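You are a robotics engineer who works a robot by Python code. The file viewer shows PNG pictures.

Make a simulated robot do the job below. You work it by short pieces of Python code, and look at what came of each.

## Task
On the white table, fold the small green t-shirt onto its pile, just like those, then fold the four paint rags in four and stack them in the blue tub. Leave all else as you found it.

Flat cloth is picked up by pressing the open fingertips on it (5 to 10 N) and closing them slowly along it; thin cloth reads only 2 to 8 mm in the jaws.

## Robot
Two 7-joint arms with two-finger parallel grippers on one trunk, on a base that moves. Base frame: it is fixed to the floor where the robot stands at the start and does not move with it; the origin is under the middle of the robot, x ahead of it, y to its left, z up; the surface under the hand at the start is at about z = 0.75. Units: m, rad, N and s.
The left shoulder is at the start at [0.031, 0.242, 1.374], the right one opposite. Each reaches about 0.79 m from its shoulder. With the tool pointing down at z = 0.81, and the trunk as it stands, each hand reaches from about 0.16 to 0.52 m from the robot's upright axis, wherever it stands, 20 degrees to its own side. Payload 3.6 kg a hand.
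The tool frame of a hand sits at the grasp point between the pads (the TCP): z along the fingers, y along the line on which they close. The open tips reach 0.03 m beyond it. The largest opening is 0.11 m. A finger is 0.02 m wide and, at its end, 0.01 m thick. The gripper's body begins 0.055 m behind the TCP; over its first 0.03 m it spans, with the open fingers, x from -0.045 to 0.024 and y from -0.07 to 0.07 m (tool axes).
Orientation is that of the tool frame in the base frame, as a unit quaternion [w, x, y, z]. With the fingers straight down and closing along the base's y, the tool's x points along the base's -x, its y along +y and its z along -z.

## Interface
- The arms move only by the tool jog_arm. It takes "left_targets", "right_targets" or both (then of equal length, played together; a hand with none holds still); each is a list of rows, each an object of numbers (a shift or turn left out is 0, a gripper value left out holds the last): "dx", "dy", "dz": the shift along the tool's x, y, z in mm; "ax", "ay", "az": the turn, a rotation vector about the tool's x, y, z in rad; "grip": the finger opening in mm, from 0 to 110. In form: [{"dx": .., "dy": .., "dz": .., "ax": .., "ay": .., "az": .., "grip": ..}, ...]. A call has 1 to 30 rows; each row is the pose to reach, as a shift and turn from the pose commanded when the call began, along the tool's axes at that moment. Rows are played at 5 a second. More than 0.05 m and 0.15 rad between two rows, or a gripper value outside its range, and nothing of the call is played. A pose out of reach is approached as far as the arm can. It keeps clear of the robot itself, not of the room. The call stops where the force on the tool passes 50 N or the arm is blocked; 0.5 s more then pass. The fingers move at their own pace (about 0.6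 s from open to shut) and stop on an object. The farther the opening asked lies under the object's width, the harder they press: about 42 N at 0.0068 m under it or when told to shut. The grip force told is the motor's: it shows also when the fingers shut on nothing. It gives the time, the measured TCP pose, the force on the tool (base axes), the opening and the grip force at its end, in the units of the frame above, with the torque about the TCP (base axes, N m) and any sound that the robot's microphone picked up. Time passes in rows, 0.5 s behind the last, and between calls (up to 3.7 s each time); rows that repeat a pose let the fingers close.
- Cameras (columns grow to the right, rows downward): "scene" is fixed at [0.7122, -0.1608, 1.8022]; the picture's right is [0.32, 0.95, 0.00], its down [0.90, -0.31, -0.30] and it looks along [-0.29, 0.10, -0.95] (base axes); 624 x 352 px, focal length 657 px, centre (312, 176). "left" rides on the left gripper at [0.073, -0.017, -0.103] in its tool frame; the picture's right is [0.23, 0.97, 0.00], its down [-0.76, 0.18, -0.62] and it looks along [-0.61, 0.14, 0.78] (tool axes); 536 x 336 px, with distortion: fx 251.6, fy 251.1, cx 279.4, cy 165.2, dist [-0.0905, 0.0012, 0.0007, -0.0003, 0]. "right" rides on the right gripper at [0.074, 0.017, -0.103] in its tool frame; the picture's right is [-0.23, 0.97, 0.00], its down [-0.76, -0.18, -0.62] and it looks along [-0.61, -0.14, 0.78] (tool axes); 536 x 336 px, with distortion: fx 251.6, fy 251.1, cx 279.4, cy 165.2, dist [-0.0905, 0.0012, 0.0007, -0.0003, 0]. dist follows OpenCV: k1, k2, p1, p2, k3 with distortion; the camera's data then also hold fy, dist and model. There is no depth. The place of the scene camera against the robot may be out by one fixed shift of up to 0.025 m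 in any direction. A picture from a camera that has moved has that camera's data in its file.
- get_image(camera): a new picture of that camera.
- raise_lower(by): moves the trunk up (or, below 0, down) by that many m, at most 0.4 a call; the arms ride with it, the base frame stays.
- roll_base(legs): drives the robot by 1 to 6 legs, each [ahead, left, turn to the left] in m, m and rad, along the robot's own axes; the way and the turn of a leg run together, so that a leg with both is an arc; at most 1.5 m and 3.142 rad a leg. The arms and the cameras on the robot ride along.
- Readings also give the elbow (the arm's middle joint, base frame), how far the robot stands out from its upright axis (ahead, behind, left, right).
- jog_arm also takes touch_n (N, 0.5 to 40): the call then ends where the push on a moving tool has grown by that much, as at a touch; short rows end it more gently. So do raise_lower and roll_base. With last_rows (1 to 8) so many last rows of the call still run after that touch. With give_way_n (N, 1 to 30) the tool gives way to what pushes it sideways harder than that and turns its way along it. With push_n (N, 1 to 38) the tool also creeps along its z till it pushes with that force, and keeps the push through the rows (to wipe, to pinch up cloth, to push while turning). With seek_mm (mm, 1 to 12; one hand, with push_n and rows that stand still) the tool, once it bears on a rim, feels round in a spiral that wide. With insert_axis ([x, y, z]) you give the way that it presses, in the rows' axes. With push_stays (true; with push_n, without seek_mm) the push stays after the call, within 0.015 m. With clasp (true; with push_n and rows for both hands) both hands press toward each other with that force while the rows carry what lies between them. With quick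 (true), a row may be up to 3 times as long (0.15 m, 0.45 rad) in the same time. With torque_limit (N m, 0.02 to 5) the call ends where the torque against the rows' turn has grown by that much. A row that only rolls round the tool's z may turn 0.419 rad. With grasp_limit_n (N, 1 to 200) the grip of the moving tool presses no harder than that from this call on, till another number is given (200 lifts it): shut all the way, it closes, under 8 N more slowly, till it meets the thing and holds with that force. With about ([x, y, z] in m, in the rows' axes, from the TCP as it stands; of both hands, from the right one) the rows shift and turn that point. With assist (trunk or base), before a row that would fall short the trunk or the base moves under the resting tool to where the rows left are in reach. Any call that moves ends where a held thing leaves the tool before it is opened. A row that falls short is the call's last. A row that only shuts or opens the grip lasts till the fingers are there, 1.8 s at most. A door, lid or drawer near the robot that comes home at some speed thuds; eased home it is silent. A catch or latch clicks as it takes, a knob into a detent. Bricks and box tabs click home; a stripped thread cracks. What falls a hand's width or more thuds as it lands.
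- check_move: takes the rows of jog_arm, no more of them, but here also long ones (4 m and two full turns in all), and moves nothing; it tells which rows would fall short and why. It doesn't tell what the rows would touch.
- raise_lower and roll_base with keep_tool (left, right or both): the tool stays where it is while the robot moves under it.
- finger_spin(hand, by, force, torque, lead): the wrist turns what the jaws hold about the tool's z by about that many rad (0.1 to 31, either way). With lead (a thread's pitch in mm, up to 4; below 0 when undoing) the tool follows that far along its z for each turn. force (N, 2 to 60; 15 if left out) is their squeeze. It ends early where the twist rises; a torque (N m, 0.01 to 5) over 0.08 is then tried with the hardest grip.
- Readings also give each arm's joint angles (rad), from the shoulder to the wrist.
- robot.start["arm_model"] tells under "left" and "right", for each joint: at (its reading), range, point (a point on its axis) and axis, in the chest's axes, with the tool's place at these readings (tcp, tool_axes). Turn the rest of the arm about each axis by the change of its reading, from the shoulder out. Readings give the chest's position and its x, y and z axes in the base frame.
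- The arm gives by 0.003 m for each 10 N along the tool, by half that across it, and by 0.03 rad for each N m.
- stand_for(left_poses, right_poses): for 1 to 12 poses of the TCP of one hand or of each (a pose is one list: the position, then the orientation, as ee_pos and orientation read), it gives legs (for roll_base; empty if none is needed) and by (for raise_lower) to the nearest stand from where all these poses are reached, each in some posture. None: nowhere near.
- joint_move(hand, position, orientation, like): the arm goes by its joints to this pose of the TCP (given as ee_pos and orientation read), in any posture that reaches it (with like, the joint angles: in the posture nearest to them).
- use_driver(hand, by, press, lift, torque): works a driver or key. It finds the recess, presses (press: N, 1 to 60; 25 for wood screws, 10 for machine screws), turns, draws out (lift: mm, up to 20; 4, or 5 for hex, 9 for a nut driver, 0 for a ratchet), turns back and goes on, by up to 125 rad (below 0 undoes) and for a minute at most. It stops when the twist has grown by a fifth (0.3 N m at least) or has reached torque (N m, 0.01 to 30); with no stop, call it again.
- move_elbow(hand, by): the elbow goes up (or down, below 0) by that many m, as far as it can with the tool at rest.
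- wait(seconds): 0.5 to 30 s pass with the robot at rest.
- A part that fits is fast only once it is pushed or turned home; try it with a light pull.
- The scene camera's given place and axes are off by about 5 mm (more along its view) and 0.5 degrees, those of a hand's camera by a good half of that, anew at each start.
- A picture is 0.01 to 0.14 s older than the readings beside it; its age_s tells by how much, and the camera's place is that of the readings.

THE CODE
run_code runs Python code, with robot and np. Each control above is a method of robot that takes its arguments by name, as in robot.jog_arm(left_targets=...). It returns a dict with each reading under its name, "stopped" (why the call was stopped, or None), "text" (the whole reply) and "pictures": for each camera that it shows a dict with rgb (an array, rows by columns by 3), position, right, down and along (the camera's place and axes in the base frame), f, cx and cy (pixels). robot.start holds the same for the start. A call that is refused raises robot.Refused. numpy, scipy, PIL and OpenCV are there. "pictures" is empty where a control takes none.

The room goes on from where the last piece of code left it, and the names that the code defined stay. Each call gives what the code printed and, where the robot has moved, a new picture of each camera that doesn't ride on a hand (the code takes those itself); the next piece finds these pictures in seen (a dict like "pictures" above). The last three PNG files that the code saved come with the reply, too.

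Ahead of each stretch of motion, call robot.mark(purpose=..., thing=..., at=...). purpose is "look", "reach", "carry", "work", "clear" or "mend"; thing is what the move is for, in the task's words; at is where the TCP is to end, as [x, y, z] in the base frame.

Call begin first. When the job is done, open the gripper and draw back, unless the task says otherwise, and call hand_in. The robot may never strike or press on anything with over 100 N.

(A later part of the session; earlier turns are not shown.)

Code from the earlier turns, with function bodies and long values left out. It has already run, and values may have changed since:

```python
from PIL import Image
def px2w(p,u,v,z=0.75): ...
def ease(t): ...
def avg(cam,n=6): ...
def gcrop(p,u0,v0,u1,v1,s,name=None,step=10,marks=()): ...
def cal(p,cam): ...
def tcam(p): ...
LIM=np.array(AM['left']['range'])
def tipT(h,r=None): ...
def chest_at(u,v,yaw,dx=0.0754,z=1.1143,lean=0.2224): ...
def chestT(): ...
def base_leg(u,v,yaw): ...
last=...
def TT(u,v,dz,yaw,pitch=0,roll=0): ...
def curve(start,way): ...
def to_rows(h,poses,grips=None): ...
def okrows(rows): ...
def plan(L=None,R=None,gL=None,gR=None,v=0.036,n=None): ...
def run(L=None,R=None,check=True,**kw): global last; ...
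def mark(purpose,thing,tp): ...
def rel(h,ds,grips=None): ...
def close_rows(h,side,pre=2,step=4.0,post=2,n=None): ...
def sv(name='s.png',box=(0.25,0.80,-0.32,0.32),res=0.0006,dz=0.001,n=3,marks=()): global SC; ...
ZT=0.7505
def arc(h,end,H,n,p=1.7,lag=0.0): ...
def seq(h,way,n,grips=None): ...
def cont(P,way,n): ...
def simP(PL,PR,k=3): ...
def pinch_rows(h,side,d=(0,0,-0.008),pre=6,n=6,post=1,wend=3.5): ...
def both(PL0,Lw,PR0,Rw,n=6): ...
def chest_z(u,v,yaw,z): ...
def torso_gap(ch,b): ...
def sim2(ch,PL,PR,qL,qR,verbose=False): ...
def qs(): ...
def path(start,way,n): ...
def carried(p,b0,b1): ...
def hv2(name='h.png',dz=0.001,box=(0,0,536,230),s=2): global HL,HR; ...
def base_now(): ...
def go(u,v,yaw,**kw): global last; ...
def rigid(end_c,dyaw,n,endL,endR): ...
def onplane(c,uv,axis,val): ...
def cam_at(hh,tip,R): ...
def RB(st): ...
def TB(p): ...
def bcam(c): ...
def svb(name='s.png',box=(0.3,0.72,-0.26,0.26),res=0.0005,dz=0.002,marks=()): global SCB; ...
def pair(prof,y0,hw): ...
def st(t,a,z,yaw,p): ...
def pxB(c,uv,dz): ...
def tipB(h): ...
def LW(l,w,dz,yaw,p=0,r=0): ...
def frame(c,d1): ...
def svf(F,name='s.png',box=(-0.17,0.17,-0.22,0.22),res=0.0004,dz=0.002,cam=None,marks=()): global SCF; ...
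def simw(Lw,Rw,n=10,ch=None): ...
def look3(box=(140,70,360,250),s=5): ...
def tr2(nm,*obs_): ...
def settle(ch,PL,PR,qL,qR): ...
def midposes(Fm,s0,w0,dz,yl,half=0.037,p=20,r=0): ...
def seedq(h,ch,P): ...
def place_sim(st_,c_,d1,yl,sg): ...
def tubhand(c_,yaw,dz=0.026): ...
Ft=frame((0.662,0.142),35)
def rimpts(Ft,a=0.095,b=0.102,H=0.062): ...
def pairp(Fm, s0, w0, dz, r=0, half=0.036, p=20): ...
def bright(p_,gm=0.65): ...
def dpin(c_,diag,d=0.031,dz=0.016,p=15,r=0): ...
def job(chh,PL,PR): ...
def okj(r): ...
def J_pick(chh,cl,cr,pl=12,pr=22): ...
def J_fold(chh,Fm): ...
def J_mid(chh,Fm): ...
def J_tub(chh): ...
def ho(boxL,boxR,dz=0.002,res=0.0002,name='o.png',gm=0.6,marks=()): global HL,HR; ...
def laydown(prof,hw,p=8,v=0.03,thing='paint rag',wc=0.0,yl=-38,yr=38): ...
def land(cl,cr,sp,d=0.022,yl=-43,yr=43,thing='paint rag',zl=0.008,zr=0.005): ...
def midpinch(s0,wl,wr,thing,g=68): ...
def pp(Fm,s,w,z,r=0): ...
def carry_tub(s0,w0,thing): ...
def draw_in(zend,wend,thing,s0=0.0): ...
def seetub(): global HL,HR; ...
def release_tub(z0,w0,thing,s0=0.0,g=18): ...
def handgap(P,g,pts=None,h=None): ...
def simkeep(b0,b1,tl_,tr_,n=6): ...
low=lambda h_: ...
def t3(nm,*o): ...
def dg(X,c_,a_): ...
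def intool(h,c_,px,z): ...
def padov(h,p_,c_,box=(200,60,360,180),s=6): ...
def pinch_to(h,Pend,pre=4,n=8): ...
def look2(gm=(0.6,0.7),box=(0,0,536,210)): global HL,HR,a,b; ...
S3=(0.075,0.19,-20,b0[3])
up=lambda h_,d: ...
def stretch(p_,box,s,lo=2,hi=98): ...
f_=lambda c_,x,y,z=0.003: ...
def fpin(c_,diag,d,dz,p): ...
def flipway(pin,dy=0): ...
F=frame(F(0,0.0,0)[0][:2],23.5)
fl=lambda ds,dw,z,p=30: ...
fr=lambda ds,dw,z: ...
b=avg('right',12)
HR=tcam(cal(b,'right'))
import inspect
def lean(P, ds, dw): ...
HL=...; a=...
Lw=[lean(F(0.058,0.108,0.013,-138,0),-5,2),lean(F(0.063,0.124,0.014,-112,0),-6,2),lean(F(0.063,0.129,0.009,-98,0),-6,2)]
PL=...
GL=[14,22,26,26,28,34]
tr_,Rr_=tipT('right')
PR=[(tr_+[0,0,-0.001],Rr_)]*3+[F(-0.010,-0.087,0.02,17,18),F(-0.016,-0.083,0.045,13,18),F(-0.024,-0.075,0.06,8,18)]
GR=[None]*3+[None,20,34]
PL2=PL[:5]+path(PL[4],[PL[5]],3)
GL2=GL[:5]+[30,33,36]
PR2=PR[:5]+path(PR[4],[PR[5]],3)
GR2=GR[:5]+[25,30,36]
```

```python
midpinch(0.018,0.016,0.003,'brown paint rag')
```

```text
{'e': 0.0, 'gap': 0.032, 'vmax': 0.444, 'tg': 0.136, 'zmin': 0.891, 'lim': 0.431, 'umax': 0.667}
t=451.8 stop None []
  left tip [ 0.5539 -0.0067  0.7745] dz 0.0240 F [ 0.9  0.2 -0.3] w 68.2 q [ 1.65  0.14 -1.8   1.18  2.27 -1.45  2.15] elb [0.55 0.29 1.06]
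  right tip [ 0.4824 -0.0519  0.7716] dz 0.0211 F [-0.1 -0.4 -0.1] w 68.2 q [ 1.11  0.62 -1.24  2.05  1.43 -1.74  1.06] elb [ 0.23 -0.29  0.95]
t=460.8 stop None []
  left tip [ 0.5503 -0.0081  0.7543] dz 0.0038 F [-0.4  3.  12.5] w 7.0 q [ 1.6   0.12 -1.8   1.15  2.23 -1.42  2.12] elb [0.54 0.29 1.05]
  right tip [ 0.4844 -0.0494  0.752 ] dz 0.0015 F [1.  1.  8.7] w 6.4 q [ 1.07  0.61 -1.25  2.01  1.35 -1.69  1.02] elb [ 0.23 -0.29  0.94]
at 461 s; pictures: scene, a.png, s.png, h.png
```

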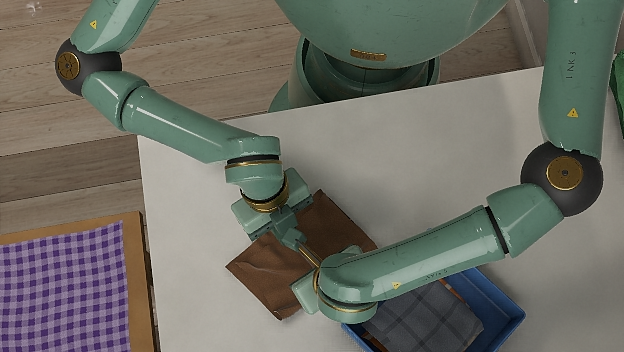

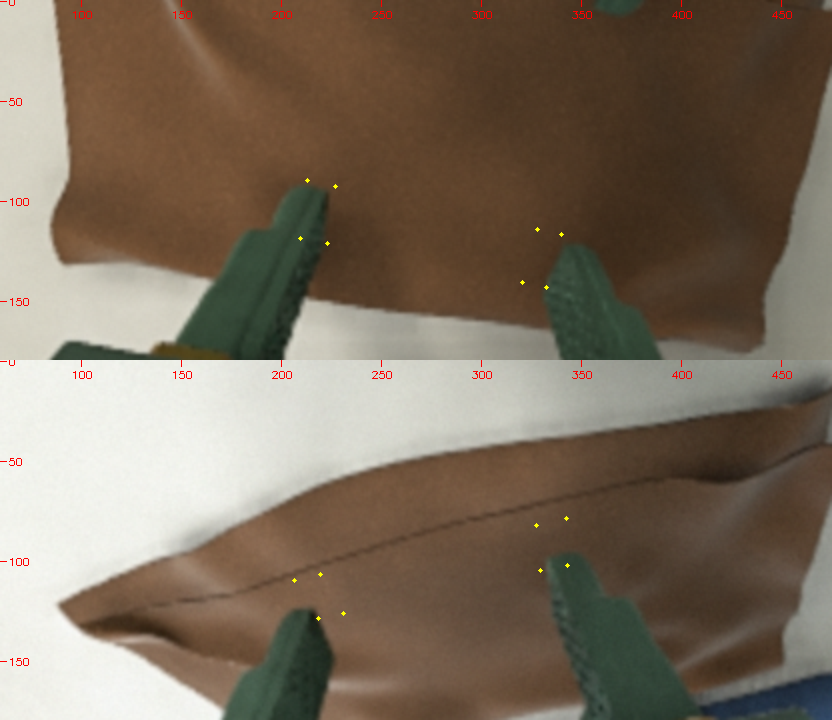

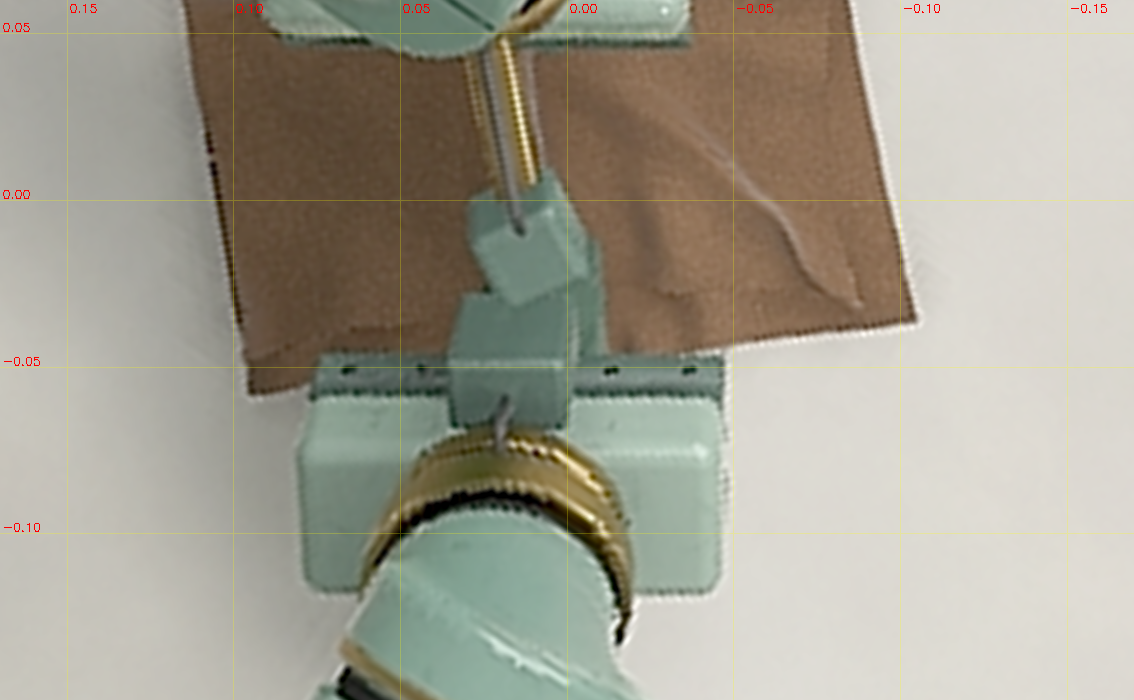

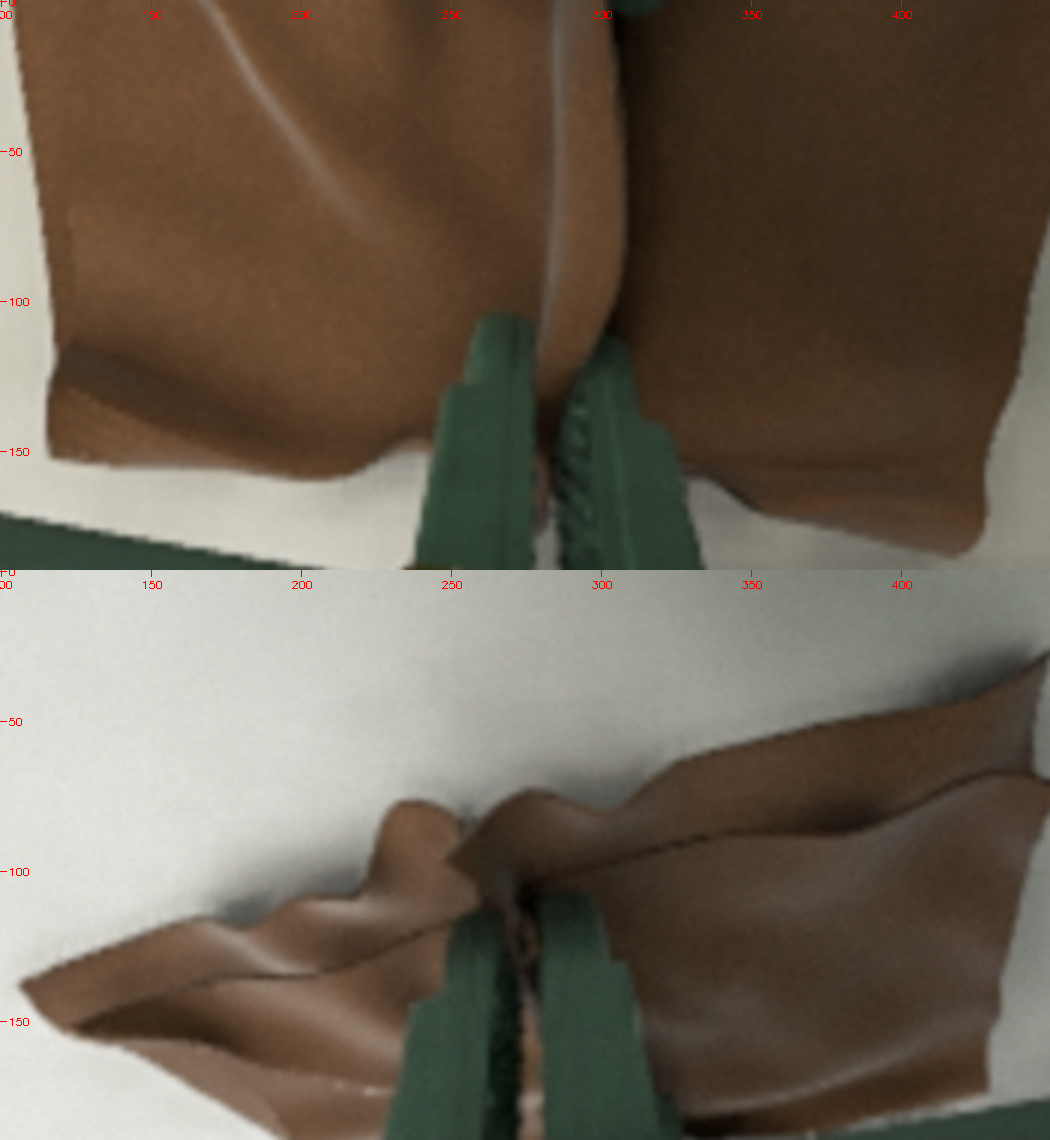

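```python
carry_tub(0.018,0.009,'brown paint rag')
look2()
```

```text
{'e': 0.0, 'gap': 0.026, 'vmax': 0.445, 'tg': 0.112, 'zmin': 0.888, 'lim': 0.373, 'umax': 0.834}
t=464.4 stop None []
  left tip [0.7747 0.0505 0.8904] dz 0.1399 F [-0.8 -0.7 -0.7] w 3.2 q [ 1.71  0.34 -1.51  0.8   2.29 -1.43  1.7 ] elb [0.56 0.35 1.09]
  right tip [0.7108 0.0034 0.8895] dz 0.1390 F [ 1.8  0.7 -0.2] w 3.2 q [ 1.53 -0.03 -1.25  1.15  1.31 -1.79  0.61] elb [ 0.38 -0.14  1.04]
at 465 s; pictures: scene, b.png, h.png
```

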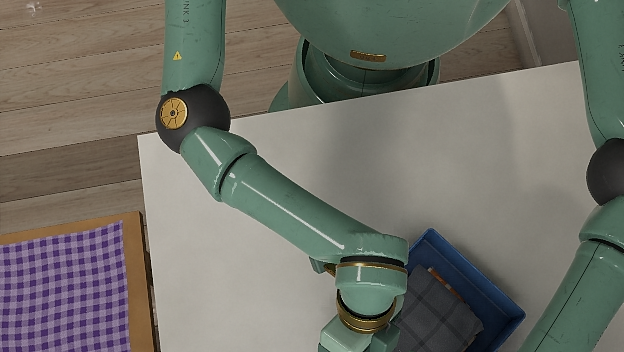

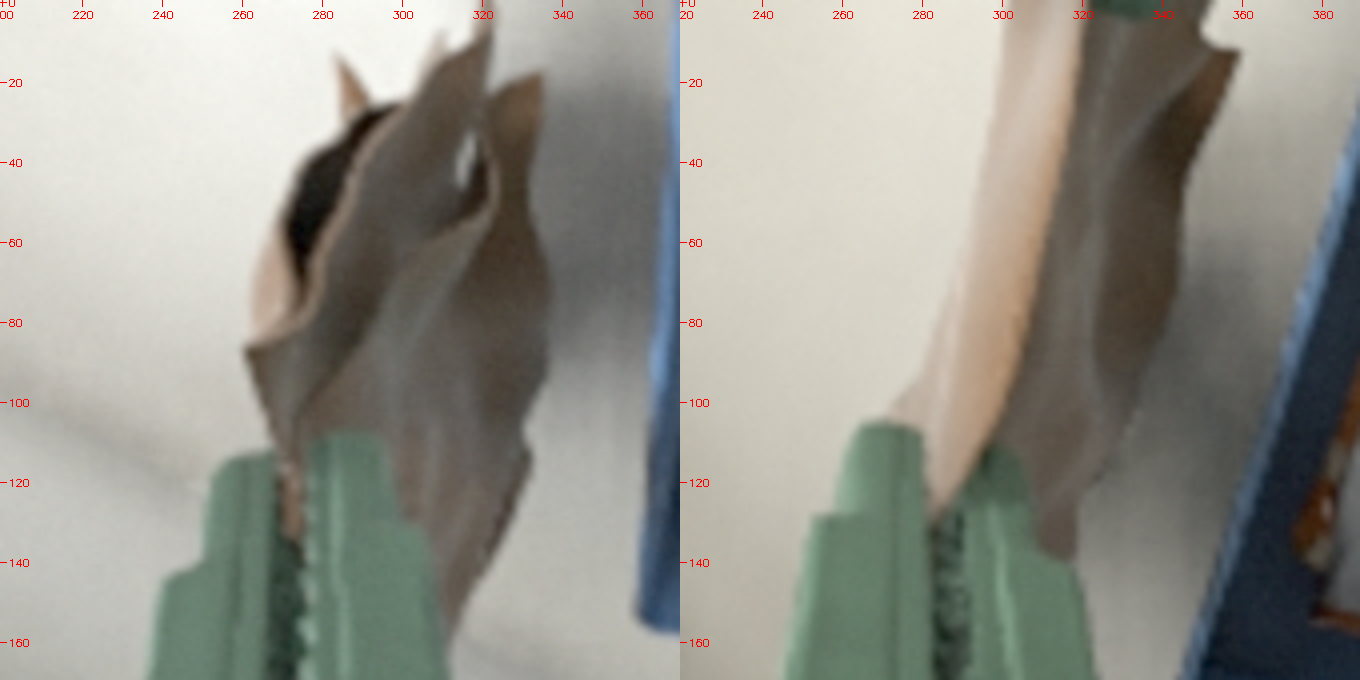

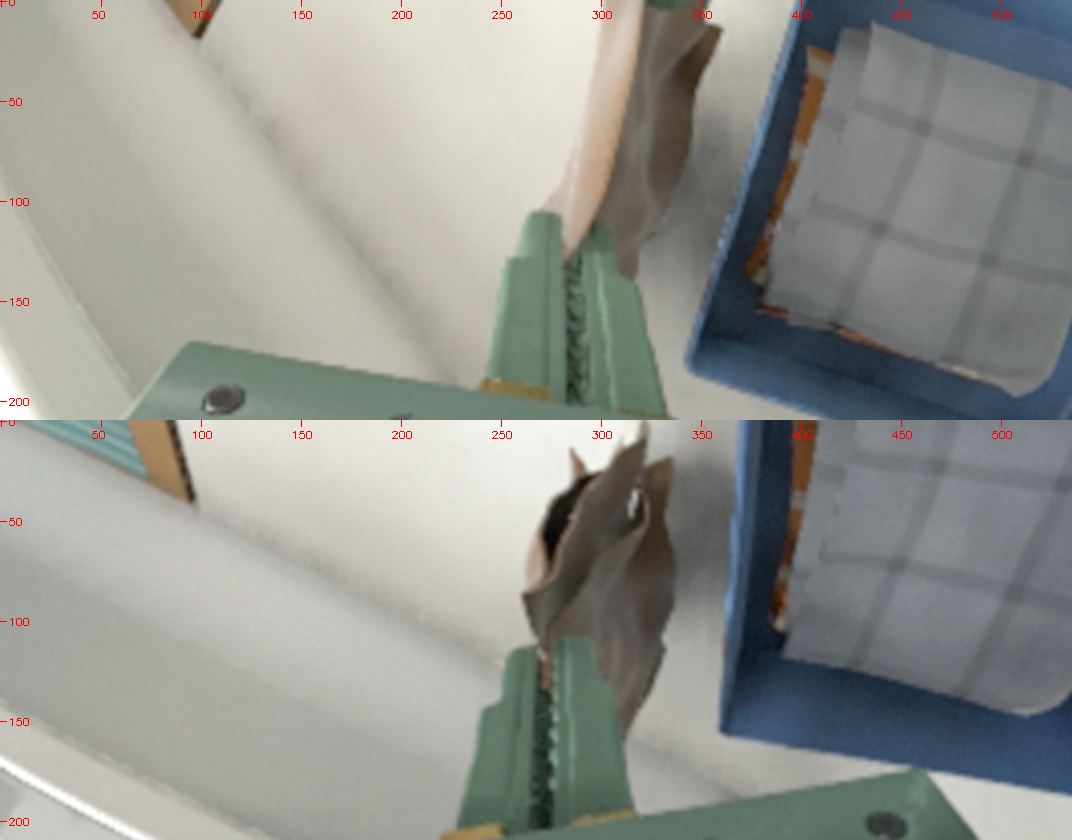

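```python
draw_in(0.05,0.02,'brown paint rag',s0=0.003)
```

```text
{'e': 0.0, 'gap': 0.026, 'vmax': 0.575, 'tg': 0.086, 'zmin': 0.939, 'lim': 0.223, 'umax': 0.833} 0.025
t=467.3 stop None []
  left tip [0.6846 0.1823 0.8001] dz 0.0496 F [-1.6 -0.8 -0.6] w 3.2 q [ 1.58  0.87 -1.65  1.55  2.09 -1.11  1.76] elb [0.53 0.51 1.07]
  right tip [0.6201 0.1372 0.7993] dz 0.0488 F [ 2.6  0.7 -0.5] w 3.2 q [ 1.31 -0.19 -1.42  1.33  1.18 -1.89  1.01] elb [ 0.37 -0.08  0.98]
at 467 s; pictures: scene, h.png, s.png
```

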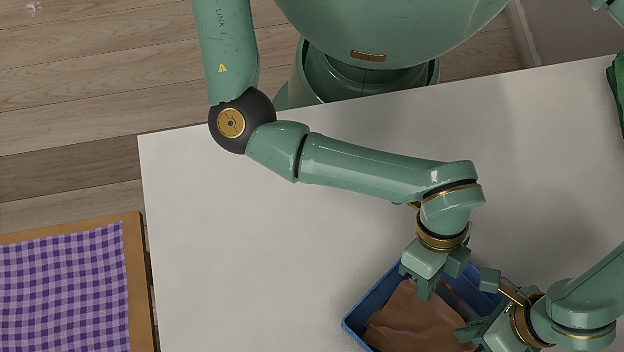

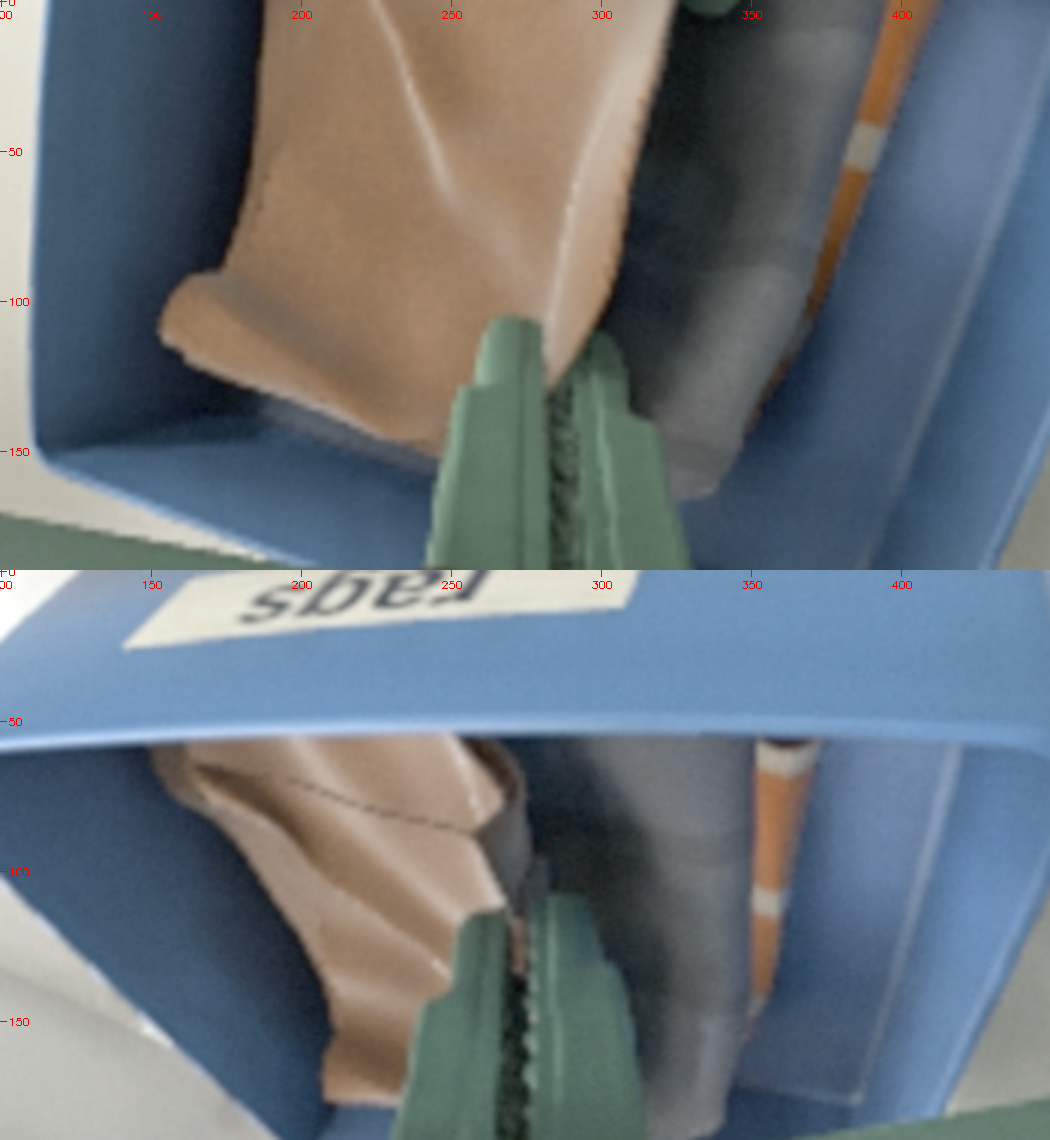

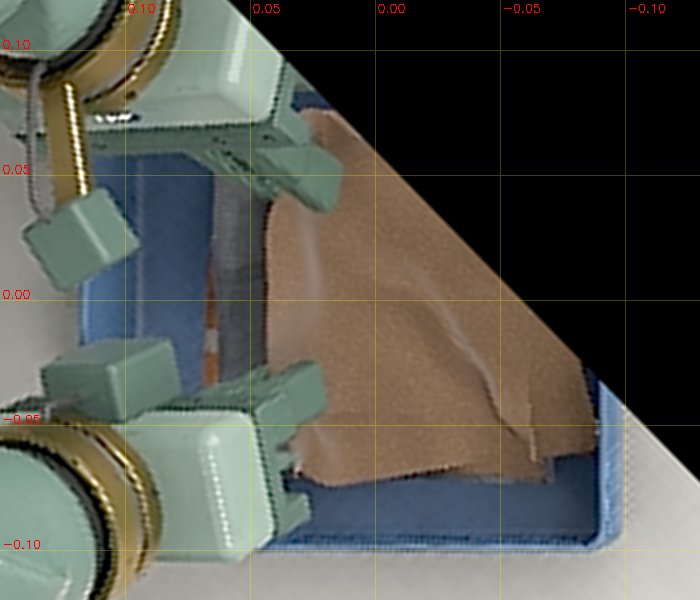

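```python
def release_tub2(z0,w0,thing,s0=0.0,g=18,pre=()):
    prof=list(pre)+[(w0,z0,22),(w0+0.002,z0-0.002,22),(w0+0.008,z0-0.001,23),(w0+0.017,z0+0.003,25),(w0+0.026,z0+0.010,27),(w0+0.032,z0+0.022,28),(w0+0.035,z0+0.043,26),(w0+0.035,z0+0.072,20)]
    PP=[pp(Ft,s0,w,z,-r_) for w,z,r_ in prof]
    PL=[a for a,b in PP];PR=[b for a,b in PP];G=[None]*len(pre)+[g]*(len(PL)-len(pre))
    gs=[min(handgap(a,x or 4),handgap(b,x or 4)) for (a,b),x in zip(PP,G)];r=sim2(chestT(),PL,PR,*qs())[0];print(gs,r)
    if min(gs)>0.004 and r['e']<0.003:
        mark('clear',thing,PL[-1])
        run(to_rows('left',PL,G),to_rows('right',PR,G));seetub()
release_tub2(0.047,0.031,'brown paint rag',s0=0.002,pre=[(0.026,0.049,22),(0.031,0.047,22)])
```

```text
[0.028, 0.028, 0.022, 0.019, 0.014, 0.011, 0.007, 0.008, 0.022, 0.048] {'e': 0.0, 'gap': 0.026, 'vmax': 0.63, 'tg': 0.069, 'zmin': 0.932, 'lim': 0.12, 'umax': 0.743}
t=470.4 stop None []
  left tip [0.6596 0.2207 0.8698] dz 0.1193 F [ 0.7  0.7 -0.6] w 18.2 q [ 1.71  1.03 -1.62  1.76  2.17 -1.3   1.91] elb [0.51 0.56 1.1 ]
  right tip [0.5933 0.1734 0.8699] dz 0.1194 F [ 0.1 -0.2  0. ] w 18.2 q [ 1.37 -0.26 -1.32  1.44  1.39 -2.18  1.21] elb [ 0.37 -0.06  1.  ]
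at 470 s; pictures: scene, h.png, s.png
```

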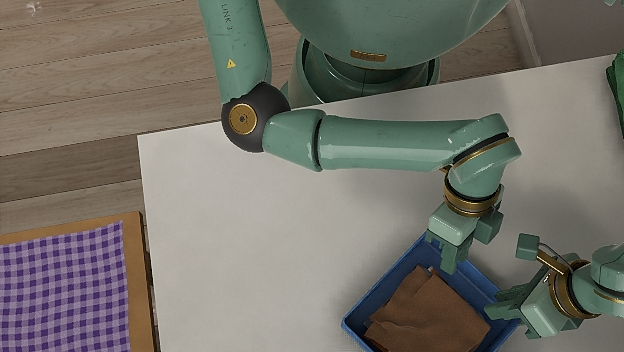

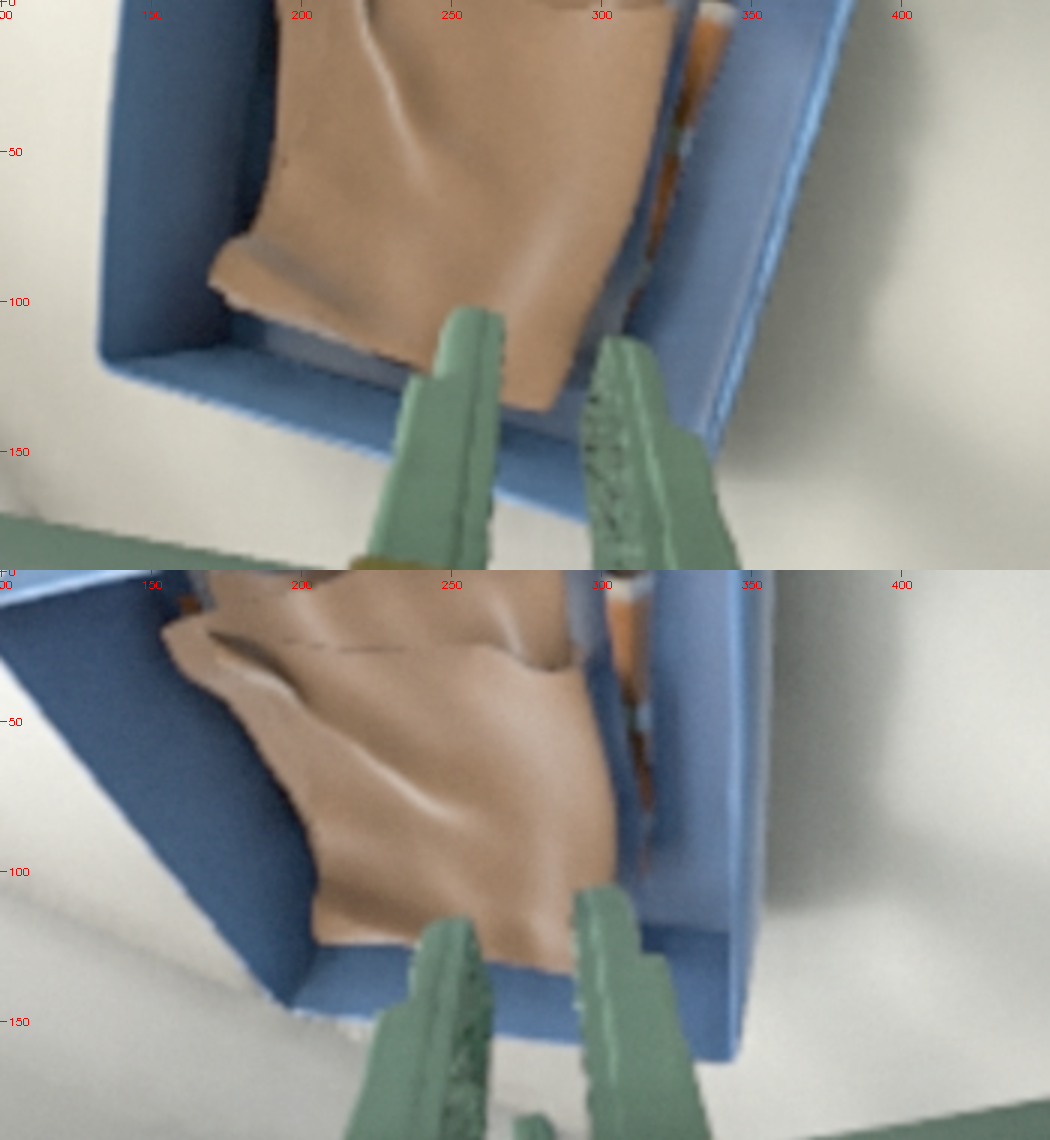

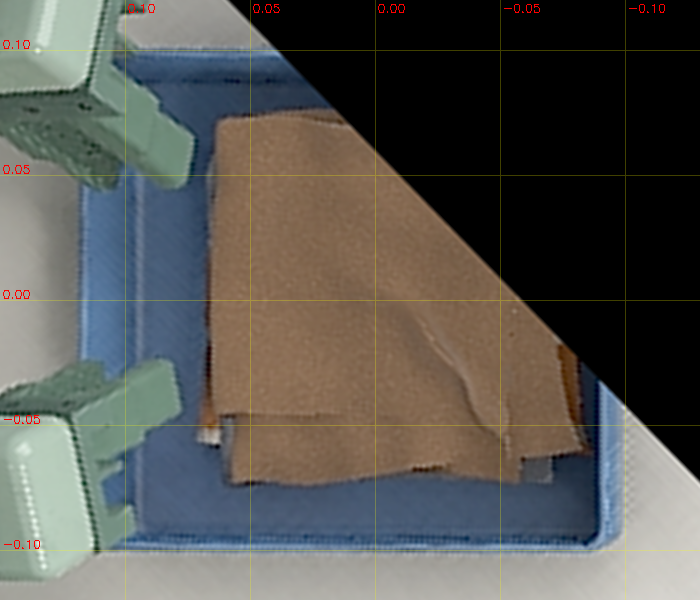

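```python
print(base_now(),S3 if 'S3' in globals() else None)
cN=(0.555,0.53);cF=(0.70,0.536)
PLb=[dpin(cN,45,0.032,0.10,15),dpin(cN,45,0.032,0.0,15),TT(0.52,0.49,0.03,45,15),TT(0.52,0.49,0.03,45,15),TT(0.50,0.47,0.33,38,8)]
PRb=[TT(0.70,0.42,0.12,115,15),TT(0.70,0.42,0.12,115,15),dpin(cF,135,0.032,0.08,15),dpin(cF,135,0.032,0.0,15),TT(0.68,0.40,0.33,108,8)]
for v in (0.15,0.22,0.29):
    for yw in (15,25,35,45):
        r=job(chest_z(0.108,v,yw,1.118),PLb,PRb);print(v,yw,r,okj(r))
```

```text
(np.float64(0.07530421128377457), np.float64(0.19177936740673812), np.float64(-20.462481315567327), 1.1184) (0.075, 0.19, -20, 1.1171)
0.15 15 {'e': 0.209, 'gap': 0.094, 'vmax': 0.731, 'tg': 0.067, 'zmin': 0.913, 'lim': 0.015, 'umax': 0.773} False
0.15 25 {'e': 0.097, 'gap': 0.014, 'vmax': 0.712, 'tg': 0.053, 'zmin': 0.913, 'lim': 0.0, 'umax': 0.783} False
0.15 35 {'e': 0.919, 'gap': 0.043, 'vmax': 0.683, 'tg': 0.079, 'zmin': 0.9, 'lim': 0.0, 'umax': 0.92} False
0.15 45 {'e': 0.018, 'gap': 0.053, 'vmax': 0.65, 'tg': 0.097, 'zmin': 0.913, 'lim': 0.266, 'umax': 0.783} False
0.22 15 {'e': 0.104, 'gap': 0.059, 'vmax': 0.773, 'tg': 0.053, 'zmin': 0.91, 'lim': 0.0, 'umax': 0.783} False
0.22 25 {'e': 0.237, 'gap': 0.006, 'vmax': 0.754, 'tg': 0.06, 'zmin': 0.912, 'lim': 0.0, 'umax': 0.783} False
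0.22 35 {'e': 0.847, 'gap': 0.022, 'vmax': 0.723, 'tg': 0.065, 'zmin': 0.913, 'lim': 0.0, 'umax': 0.783} False
0.22 45 {'e': 0.0, 'gap': 0.075, 'vmax': 0.687, 'tg': 0.086, 'zmin': 0.913, 'lim': 0.205, 'umax': 0.783} True
0.29 15 {'e': 0.385, 'gap': 0.028, 'vmax': 0.805, 'tg': 0.053, 'zmin': 0.911, 'lim': 0.0, 'umax': 0.783} False
0.29 25 {'e': 0.003, 'gap': 0.032, 'vmax': 0.785, 'tg': 0.089, 'zmin': 0.913, 'lim': 0.225, 'umax': 0.783} False
0.29 35 {'e': 0.0, 'gap': 0.075, 'vmax': 0.756, 'tg': 0.11, 'zmin': 0.913, 'lim': 0.189, 'umax': 0.783} False
0.29 45 {'e': 0.0, 'gap': 0.075, 'vmax': 0.716, 'tg': 0.067, 'zmin': 0.913, 'lim': 0.103, 'umax': 0.783} True
at 470 s; pictures: none, as the robot has not moved
```

```python
print(last['text'])
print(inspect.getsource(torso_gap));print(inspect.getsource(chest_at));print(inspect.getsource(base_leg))
p=bright(avg('scene',5),0.55)
gcrop(p,220,0,500,140,4,'a.png',step=20)
import os;print(sorted(os.listdir('.'))[:80])
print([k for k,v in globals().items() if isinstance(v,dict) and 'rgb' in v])
```

```text
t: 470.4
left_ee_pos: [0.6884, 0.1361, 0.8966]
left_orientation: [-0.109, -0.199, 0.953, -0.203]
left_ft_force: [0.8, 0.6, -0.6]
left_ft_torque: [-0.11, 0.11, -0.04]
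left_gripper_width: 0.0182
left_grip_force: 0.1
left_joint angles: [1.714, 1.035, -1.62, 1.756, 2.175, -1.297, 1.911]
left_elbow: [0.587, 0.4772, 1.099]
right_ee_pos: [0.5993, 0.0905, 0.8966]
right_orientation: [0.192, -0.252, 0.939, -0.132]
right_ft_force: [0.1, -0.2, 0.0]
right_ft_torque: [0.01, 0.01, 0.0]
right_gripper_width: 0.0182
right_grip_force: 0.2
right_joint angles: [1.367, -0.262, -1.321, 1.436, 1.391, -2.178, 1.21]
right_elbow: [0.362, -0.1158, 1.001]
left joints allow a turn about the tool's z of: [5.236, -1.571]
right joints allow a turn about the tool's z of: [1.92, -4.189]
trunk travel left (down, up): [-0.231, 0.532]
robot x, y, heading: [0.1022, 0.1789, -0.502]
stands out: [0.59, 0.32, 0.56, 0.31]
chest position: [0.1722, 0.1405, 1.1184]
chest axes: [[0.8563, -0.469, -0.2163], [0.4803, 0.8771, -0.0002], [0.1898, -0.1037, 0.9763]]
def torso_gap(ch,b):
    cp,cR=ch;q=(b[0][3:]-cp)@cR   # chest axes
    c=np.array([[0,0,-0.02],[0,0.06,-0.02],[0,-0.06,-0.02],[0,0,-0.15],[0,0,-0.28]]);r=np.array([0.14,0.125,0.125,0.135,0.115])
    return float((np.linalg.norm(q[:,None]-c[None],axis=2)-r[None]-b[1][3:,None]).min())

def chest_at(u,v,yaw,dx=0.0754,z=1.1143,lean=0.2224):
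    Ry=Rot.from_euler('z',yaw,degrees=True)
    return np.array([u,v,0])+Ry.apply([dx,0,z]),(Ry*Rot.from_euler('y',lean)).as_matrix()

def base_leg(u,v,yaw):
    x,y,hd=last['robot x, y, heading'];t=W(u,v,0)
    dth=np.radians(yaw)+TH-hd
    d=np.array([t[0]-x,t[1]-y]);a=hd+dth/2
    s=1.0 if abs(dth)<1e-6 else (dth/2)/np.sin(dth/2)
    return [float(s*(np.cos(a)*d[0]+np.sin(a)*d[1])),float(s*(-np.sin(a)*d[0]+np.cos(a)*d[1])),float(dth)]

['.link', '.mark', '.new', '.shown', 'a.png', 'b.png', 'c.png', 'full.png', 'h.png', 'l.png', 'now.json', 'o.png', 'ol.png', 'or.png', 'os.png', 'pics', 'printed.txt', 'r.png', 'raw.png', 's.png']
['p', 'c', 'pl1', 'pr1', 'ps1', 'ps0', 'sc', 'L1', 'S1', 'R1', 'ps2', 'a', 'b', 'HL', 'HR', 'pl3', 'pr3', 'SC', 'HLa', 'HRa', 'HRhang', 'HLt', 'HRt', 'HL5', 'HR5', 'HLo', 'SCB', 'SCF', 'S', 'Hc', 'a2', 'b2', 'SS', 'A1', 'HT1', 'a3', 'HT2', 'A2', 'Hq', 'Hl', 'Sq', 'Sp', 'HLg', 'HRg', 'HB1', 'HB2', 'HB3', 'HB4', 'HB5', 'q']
at 470 s; pictures: a.png
```

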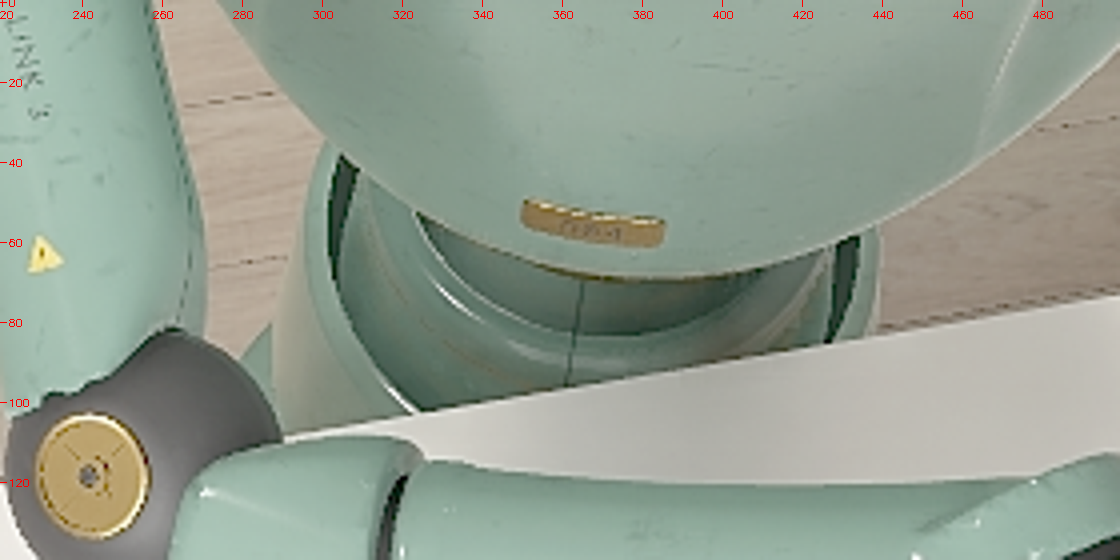

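```python
S5=(0.10,0.26,43,1.118)
for tl_,tr_ in [(TT(0.57,0.50,0.13,25,15),TT(0.66,0.24,0.15,62,18)),(TT(0.56,0.52,0.13,15,15),TT(0.64,0.25,0.15,60,20)),(TT(0.56,0.52,0.13,5,15),TT(0.63,0.24,0.15,50,20))]:
    Lw=[TT(0.635,0.30,0.145,30,0),tl_];Rw=[tr_]
    n=12
    PL=[curve(tipT('left'),Lw)[0](ease((i+1)/n)) for i in range(n)];PR=[curve(tipT('right'),Rw)[0](ease((i+1)/n)) for i in range(n)]
    r,qL,qR=sim2(chestT(),PL,PR,*qs());print('move',r,qL.round(2),qR.round(2))
    b0=np.array(base_now())
    for i in range(1,7):
        st_=b0*(1-i/6)+np.array(S5)*i/6;r,qL,qR=sim2(chest_z(*st_),[tl_],[tr_],qL,qR)
        if i%2==0: print('  keep',i,r,qL.round(2),qR.round(2))
    PL=path(tl_,PLb,25);PR=path(tr_,PRb,25)
    print('  then',sim2(chest_z(*S5),PLb,PRb,qL,qR)[0])
print(LIM.round(2).tolist())
```

```text
move {'e': 0.084, 'gap': -0.001, 'vmax': 0.749, 'tg': 0.056, 'zmin': 0.996, 'lim': 0.0, 'umax': 0.737} [ 2.01  1.8  -1.85  2.36  1.81 -1.83  1.95] [ 1.78 -0.4  -1.57  0.55  2.12 -1.51  0.06]
  keep 2 {'e': 0.0, 'gap': 0.159, 'vmax': 0.771, 'tg': 0.153, 'zmin': 1.043, 'lim': 0.396, 'umax': 0.714} [ 1.97  1.02 -1.86  2.12  1.82 -1.67  2.06] [ 1.85  0.26 -1.67  1.42  2.01 -1.4   0.49]
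  keep 4 {'e': 0.0, 'gap': 0.159, 'vmax': 0.752, 'tg': 0.169, 'zmin': 1.043, 'lim': 0.554, 'umax': 0.714} [ 1.89  0.39 -1.77  1.74  1.86 -1.63  1.93] [ 1.93  0.95 -1.77  1.96  1.91 -1.38  0.72]
  keep 6 {'e': 0.0, 'gap': 0.159, 'vmax': 0.703, 'tg': 0.091, 'zmin': 1.043, 'lim': 0.205, 'umax': 0.714} [ 1.8  -0.19 -1.65  1.28  1.86 -1.67  1.69] [ 2.02  1.72 -1.79  2.31  1.92 -1.54  0.72]
  then {'e': 0.0, 'gap': 0.075, 'vmax': 0.704, 'tg': 0.081, 'zmin': 0.913, 'lim': 0.183, 'umax': 0.783}
move {'e': 0.024, 'gap': 0.001, 'vmax': 0.754, 'tg': 0.056, 'zmin': 0.996, 'lim': 0.0, 'umax': 0.72} [ 2.02  1.92 -1.84  2.37  1.8  -1.78  1.63] [ 1.77 -0.4  -1.57  0.78  2.03 -1.45  0.22]
  keep 2 {'e': 0.0, 'gap': 0.171, 'vmax': 0.79, 'tg': 0.156, 'zmin': 1.043, 'lim': 0.354, 'umax': 0.691} [ 1.99  1.13 -1.88  2.16  1.79 -1.6   1.79] [ 1.84  0.28 -1.67  1.54  1.93 -1.36  0.62]
  keep 4 {'e': 0.0, 'gap': 0.171, 'vmax': 0.774, 'tg': 0.179, 'zmin': 1.043, 'lim': 0.46, 'umax': 0.691} [ 1.92  0.48 -1.79  1.81  1.84 -1.54  1.7 ] [ 1.92  0.95 -1.76  2.05  1.83 -1.36  0.85]
  keep 6 {'e': 0.0, 'gap': 0.171, 'vmax': 0.728, 'tg': 0.105, 'zmin': 1.043, 'lim': 0.111, 'umax': 0.691} [ 1.84 -0.09 -1.7   1.37  1.88 -1.56  1.47] [ 2.    1.73 -1.79  2.4   1.84 -1.5   0.83]
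  then {'e': 0.0, 'gap': 0.075, 'vmax': 0.704, 'tg': 0.081, 'zmin': 0.913, 'lim': 0.183, 'umax': 0.783}
move {'e': 0.0, 'gap': 0.003, 'vmax': 0.755, 'tg': 0.063, 'zmin': 0.996, 'lim': 0.043, 'umax': 0.72} [ 2.02  1.95 -1.83  2.36  1.81 -1.72  1.4 ] [ 1.74 -0.36 -1.52  0.97  1.89 -1.49  0.54]
  keep 2 {'e': 0.0, 'gap': 0.175, 'vmax': 0.794, 'tg': 0.159, 'zmin': 1.043, 'lim': 0.353, 'umax': 0.671} [ 1.99  1.16 -1.88  2.16  1.79 -1.55  1.57] [ 1.79  0.31 -1.59  1.64  1.83 -1.47  0.92]
  keep 4 {'e': 0.0, 'gap': 0.175, 'vmax': 0.78, 'tg': 0.182, 'zmin': 1.043, 'lim': 0.378, 'umax': 0.671} [ 1.92  0.51 -1.8   1.82  1.84 -1.48  1.48] [ 1.84  0.98 -1.65  2.14  1.78 -1.49  1.14]
  keep 6 {'e': 0.0, 'gap': 0.175, 'vmax': 0.734, 'tg': 0.109, 'zmin': 1.043, 'lim': 0.034, 'umax': 0.672} [ 1.84 -0.07 -1.7   1.38  1.89 -1.5   1.25] [ 1.86  1.76 -1.67  2.48  1.79 -1.52  1.07]
  then {'e': 0.0, 'gap': 0.075, 'vmax': 0.704, 'tg': 0.081, 'zmin': 0.913, 'lim': 0.183, 'umax': 0.783}
[[-1.15, 2.97], [-0.4, 2.57], [-2.57, 2.57], [0.03, 2.51], [-2.86, 2.86], [-2.86, 2.86], [-3.0, 3.0]]
at 470 s; pictures: none, as the robot has not moved
```

```python
tl0,tr0=tipT('left'),tipT('right');b0=base_now()
for ym,vm in ((14,0.225),(18,0.23),(22,0.235)):
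    Sm=(0.09,vm,ym,1.118)
    r,qL,qR=simkeep(b0,Sm,tl0,tr0);print(ym,'keep',r)
    tl1,tr1=carried(tl0,Sm,S5),carried(tr0,Sm,S5)
    r,qL,qR=sim2(chest_z(*S5),[tl1],[tr1],qL,qR);print('  ride',r,tl1[0].round(3),tr1[0].round(3))
    PL=path(tl1,[TT(0.565,0.535,0.11,45,15)],10);PR=path(tr1,[TT(0.62,0.37,0.13,85,15),TT(0.70,0.42,0.12,115,15)],10)
    r,qL,qR=sim2(chest_z(*S5),PL,PR,qL,qR);print('  arms',r)
```

```text
14 keep {'e': 0.0, 'gap': 0.028, 'vmax': 0.613, 'tg': 0.094, 'zmin': 0.97, 'lim': 0.245, 'umax': 0.724}
  ride {'e': 0.0, 'gap': 0.028, 'vmax': 0.71, 'tg': 0.094, 'zmin': 0.995, 'lim': 0.245, 'umax': 0.698} [0.6   0.532 0.87 ] [0.565 0.459 0.87 ]
  arms {'e': 0.0, 'gap': 0.046, 'vmax': 0.715, 'tg': 0.093, 'zmin': 0.98, 'lim': 0.184, 'umax': 0.783}
18 keep {'e': 0.0, 'gap': 0.028, 'vmax': 0.612, 'tg': 0.061, 'zmin': 0.963, 'lim': 0.037, 'umax': 0.724}
  ride {'e': 0.0, 'gap': 0.028, 'vmax': 0.65, 'tg': 0.061, 'zmin': 0.992, 'lim': 0.037, 'umax': 0.7} [0.62  0.492 0.87 ] [0.58  0.421 0.87 ]
  arms {'e': 0.0, 'gap': 0.038, 'vmax': 0.707, 'tg': 0.069, 'zmin': 0.976, 'lim': 0.085, 'umax': 0.783}
22 keep {'e': 0.167, 'gap': 0.028, 'vmax': 0.612, 'tg': 0.055, 'zmin': 0.955, 'lim': 0.0, 'umax': 0.749}
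  ride {'e': 0.167, 'gap': 0.155, 'vmax': 0.745, 'tg': 0.055, 'zmin': 0.989, 'lim': 0.0, 'umax': 0.698} [0.637 0.451 0.87 ] [0.592 0.383 0.87 ]
  arms {'e': 0.707, 'gap': 0.172, 'vmax': 0.77, 'tg': 0.055, 'zmin': 0.97, 'lim': 0.0, 'umax': 0.783}
at 470 s; pictures: none, as the robot has not moved
```

```python
mark('reach','red paint rag',dpin(cN,45,0.032,0.10,15))
go(0.09,0.226,14.5,keep_tool='both')
b1=base_now();tl1,tr1=carried(tipT('left'),b1,S5),carried(tipT('right'),b1,S5)
r=sim2(chest_z(*S5),[tl1],[tr1],*qs())[0];print(r)
if r['vmax']<0.725 and last['stopped'] is None:
    go(*S5[:3])
    look2()
```

```text
leg [0.013 0.035 0.61 ] stop None base [ 0.094  0.224 14.431  1.118]
  left tip [0.6597 0.2198 0.869 ] dz 0.1185 F [ 0.5  1.  -0.8] w 18.2 q [ 1.68 -0.16 -1.56  0.8   2.33 -1.52  1.65] elb [0.44 0.48 1.08]
  right tip [0.5942 0.1724 0.8689] dz 0.1184 F [ 0.2 -0.2 -0.1] w 18.2 q [ 1.43  0.69 -1.37  2.26  1.8  -2.41  1.92] elb [ 0.53 -0.09  1.03]
{'e': 0.0, 'gap': 0.028, 'vmax': 0.71, 'tg': 0.094, 'zmin': 0.968, 'lim': 0.244, 'umax': 0.692}
leg [0.023 0.029 0.499] stop None base [ 0.096  0.262 43.193  1.118]
  left tip [0.5986 0.5281 0.8692] dz 0.1187 F [-0.1  1.2 -0.7] w 18.2 q [ 1.68 -0.16 -1.56  0.81  2.33 -1.52  1.65] elb [0.28 0.65 1.08]
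  right tip [0.5639 0.4553 0.869 ] dz 0.1185 F [ 0.3 -0.3 -0.3] w 18.2 q [ 1.43  0.69 -1.37  2.26  1.8  -2.41  1.92] elb [0.63 0.19 1.03]
at 478 s; pictures: scene, h.png
```

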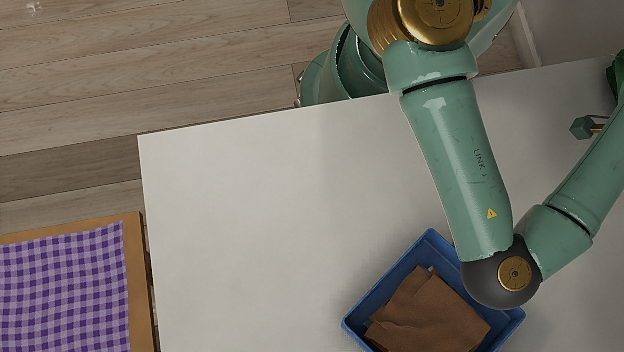

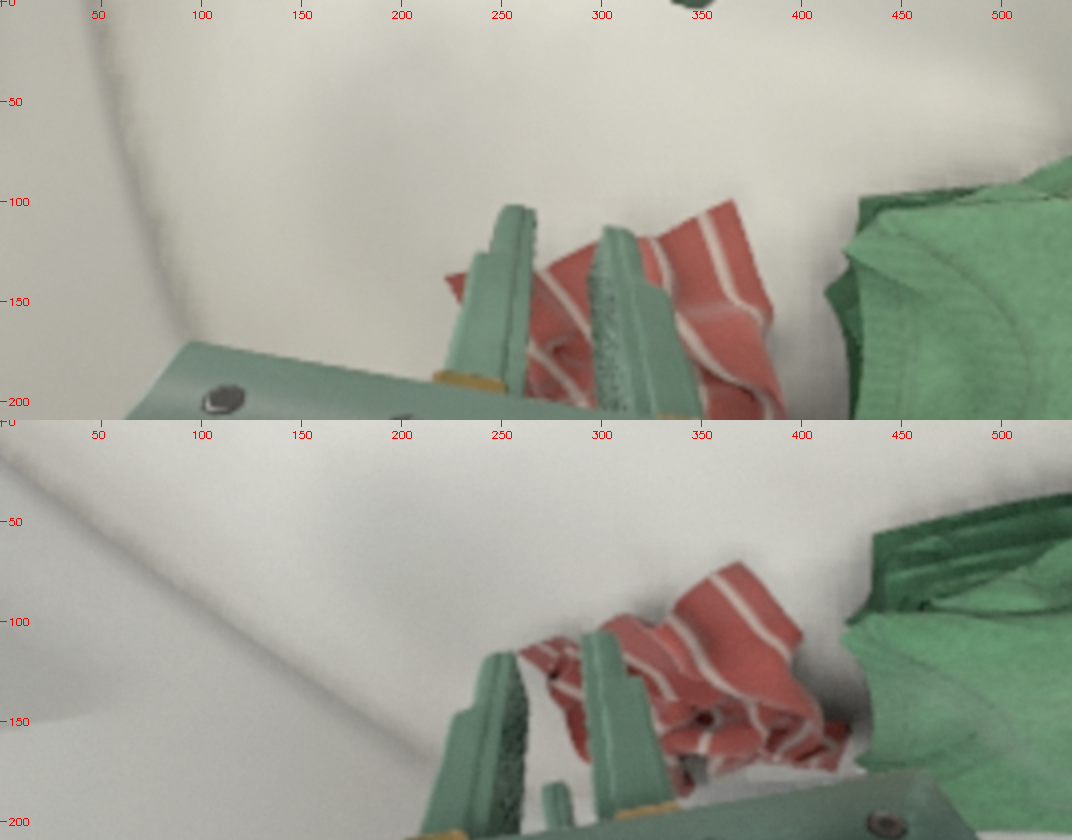

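```python
HLr0,HRr0=HL,HR
t3('NR',(HL,365.5,99.5),(HR,369.5,70.5))
print('FR from left',px2w(HL,221.5,138,ZT+0.002).round(4),'from right',px2w(HR,258,113.5,ZT+0.002).round(4))
ho((0.48,0.76,0.47,0.75),(0.48,0.76,0.47,0.75),dz=0.003,res=0.0005)
Image.fromarray(np.vstack([gcrop(a,200,80,420,210,5,step=20),gcrop(b,230,60,450,190,5,step=20)])).save('a.png')
```

```text
NR [0.545  0.5285] dz -0.006 [0.0025 0.0025]
FR from left [0.7062 0.5383 0.7525] from right [0.6976 0.5231 0.7525]
at 478 s; pictures: o.png, a.png
```

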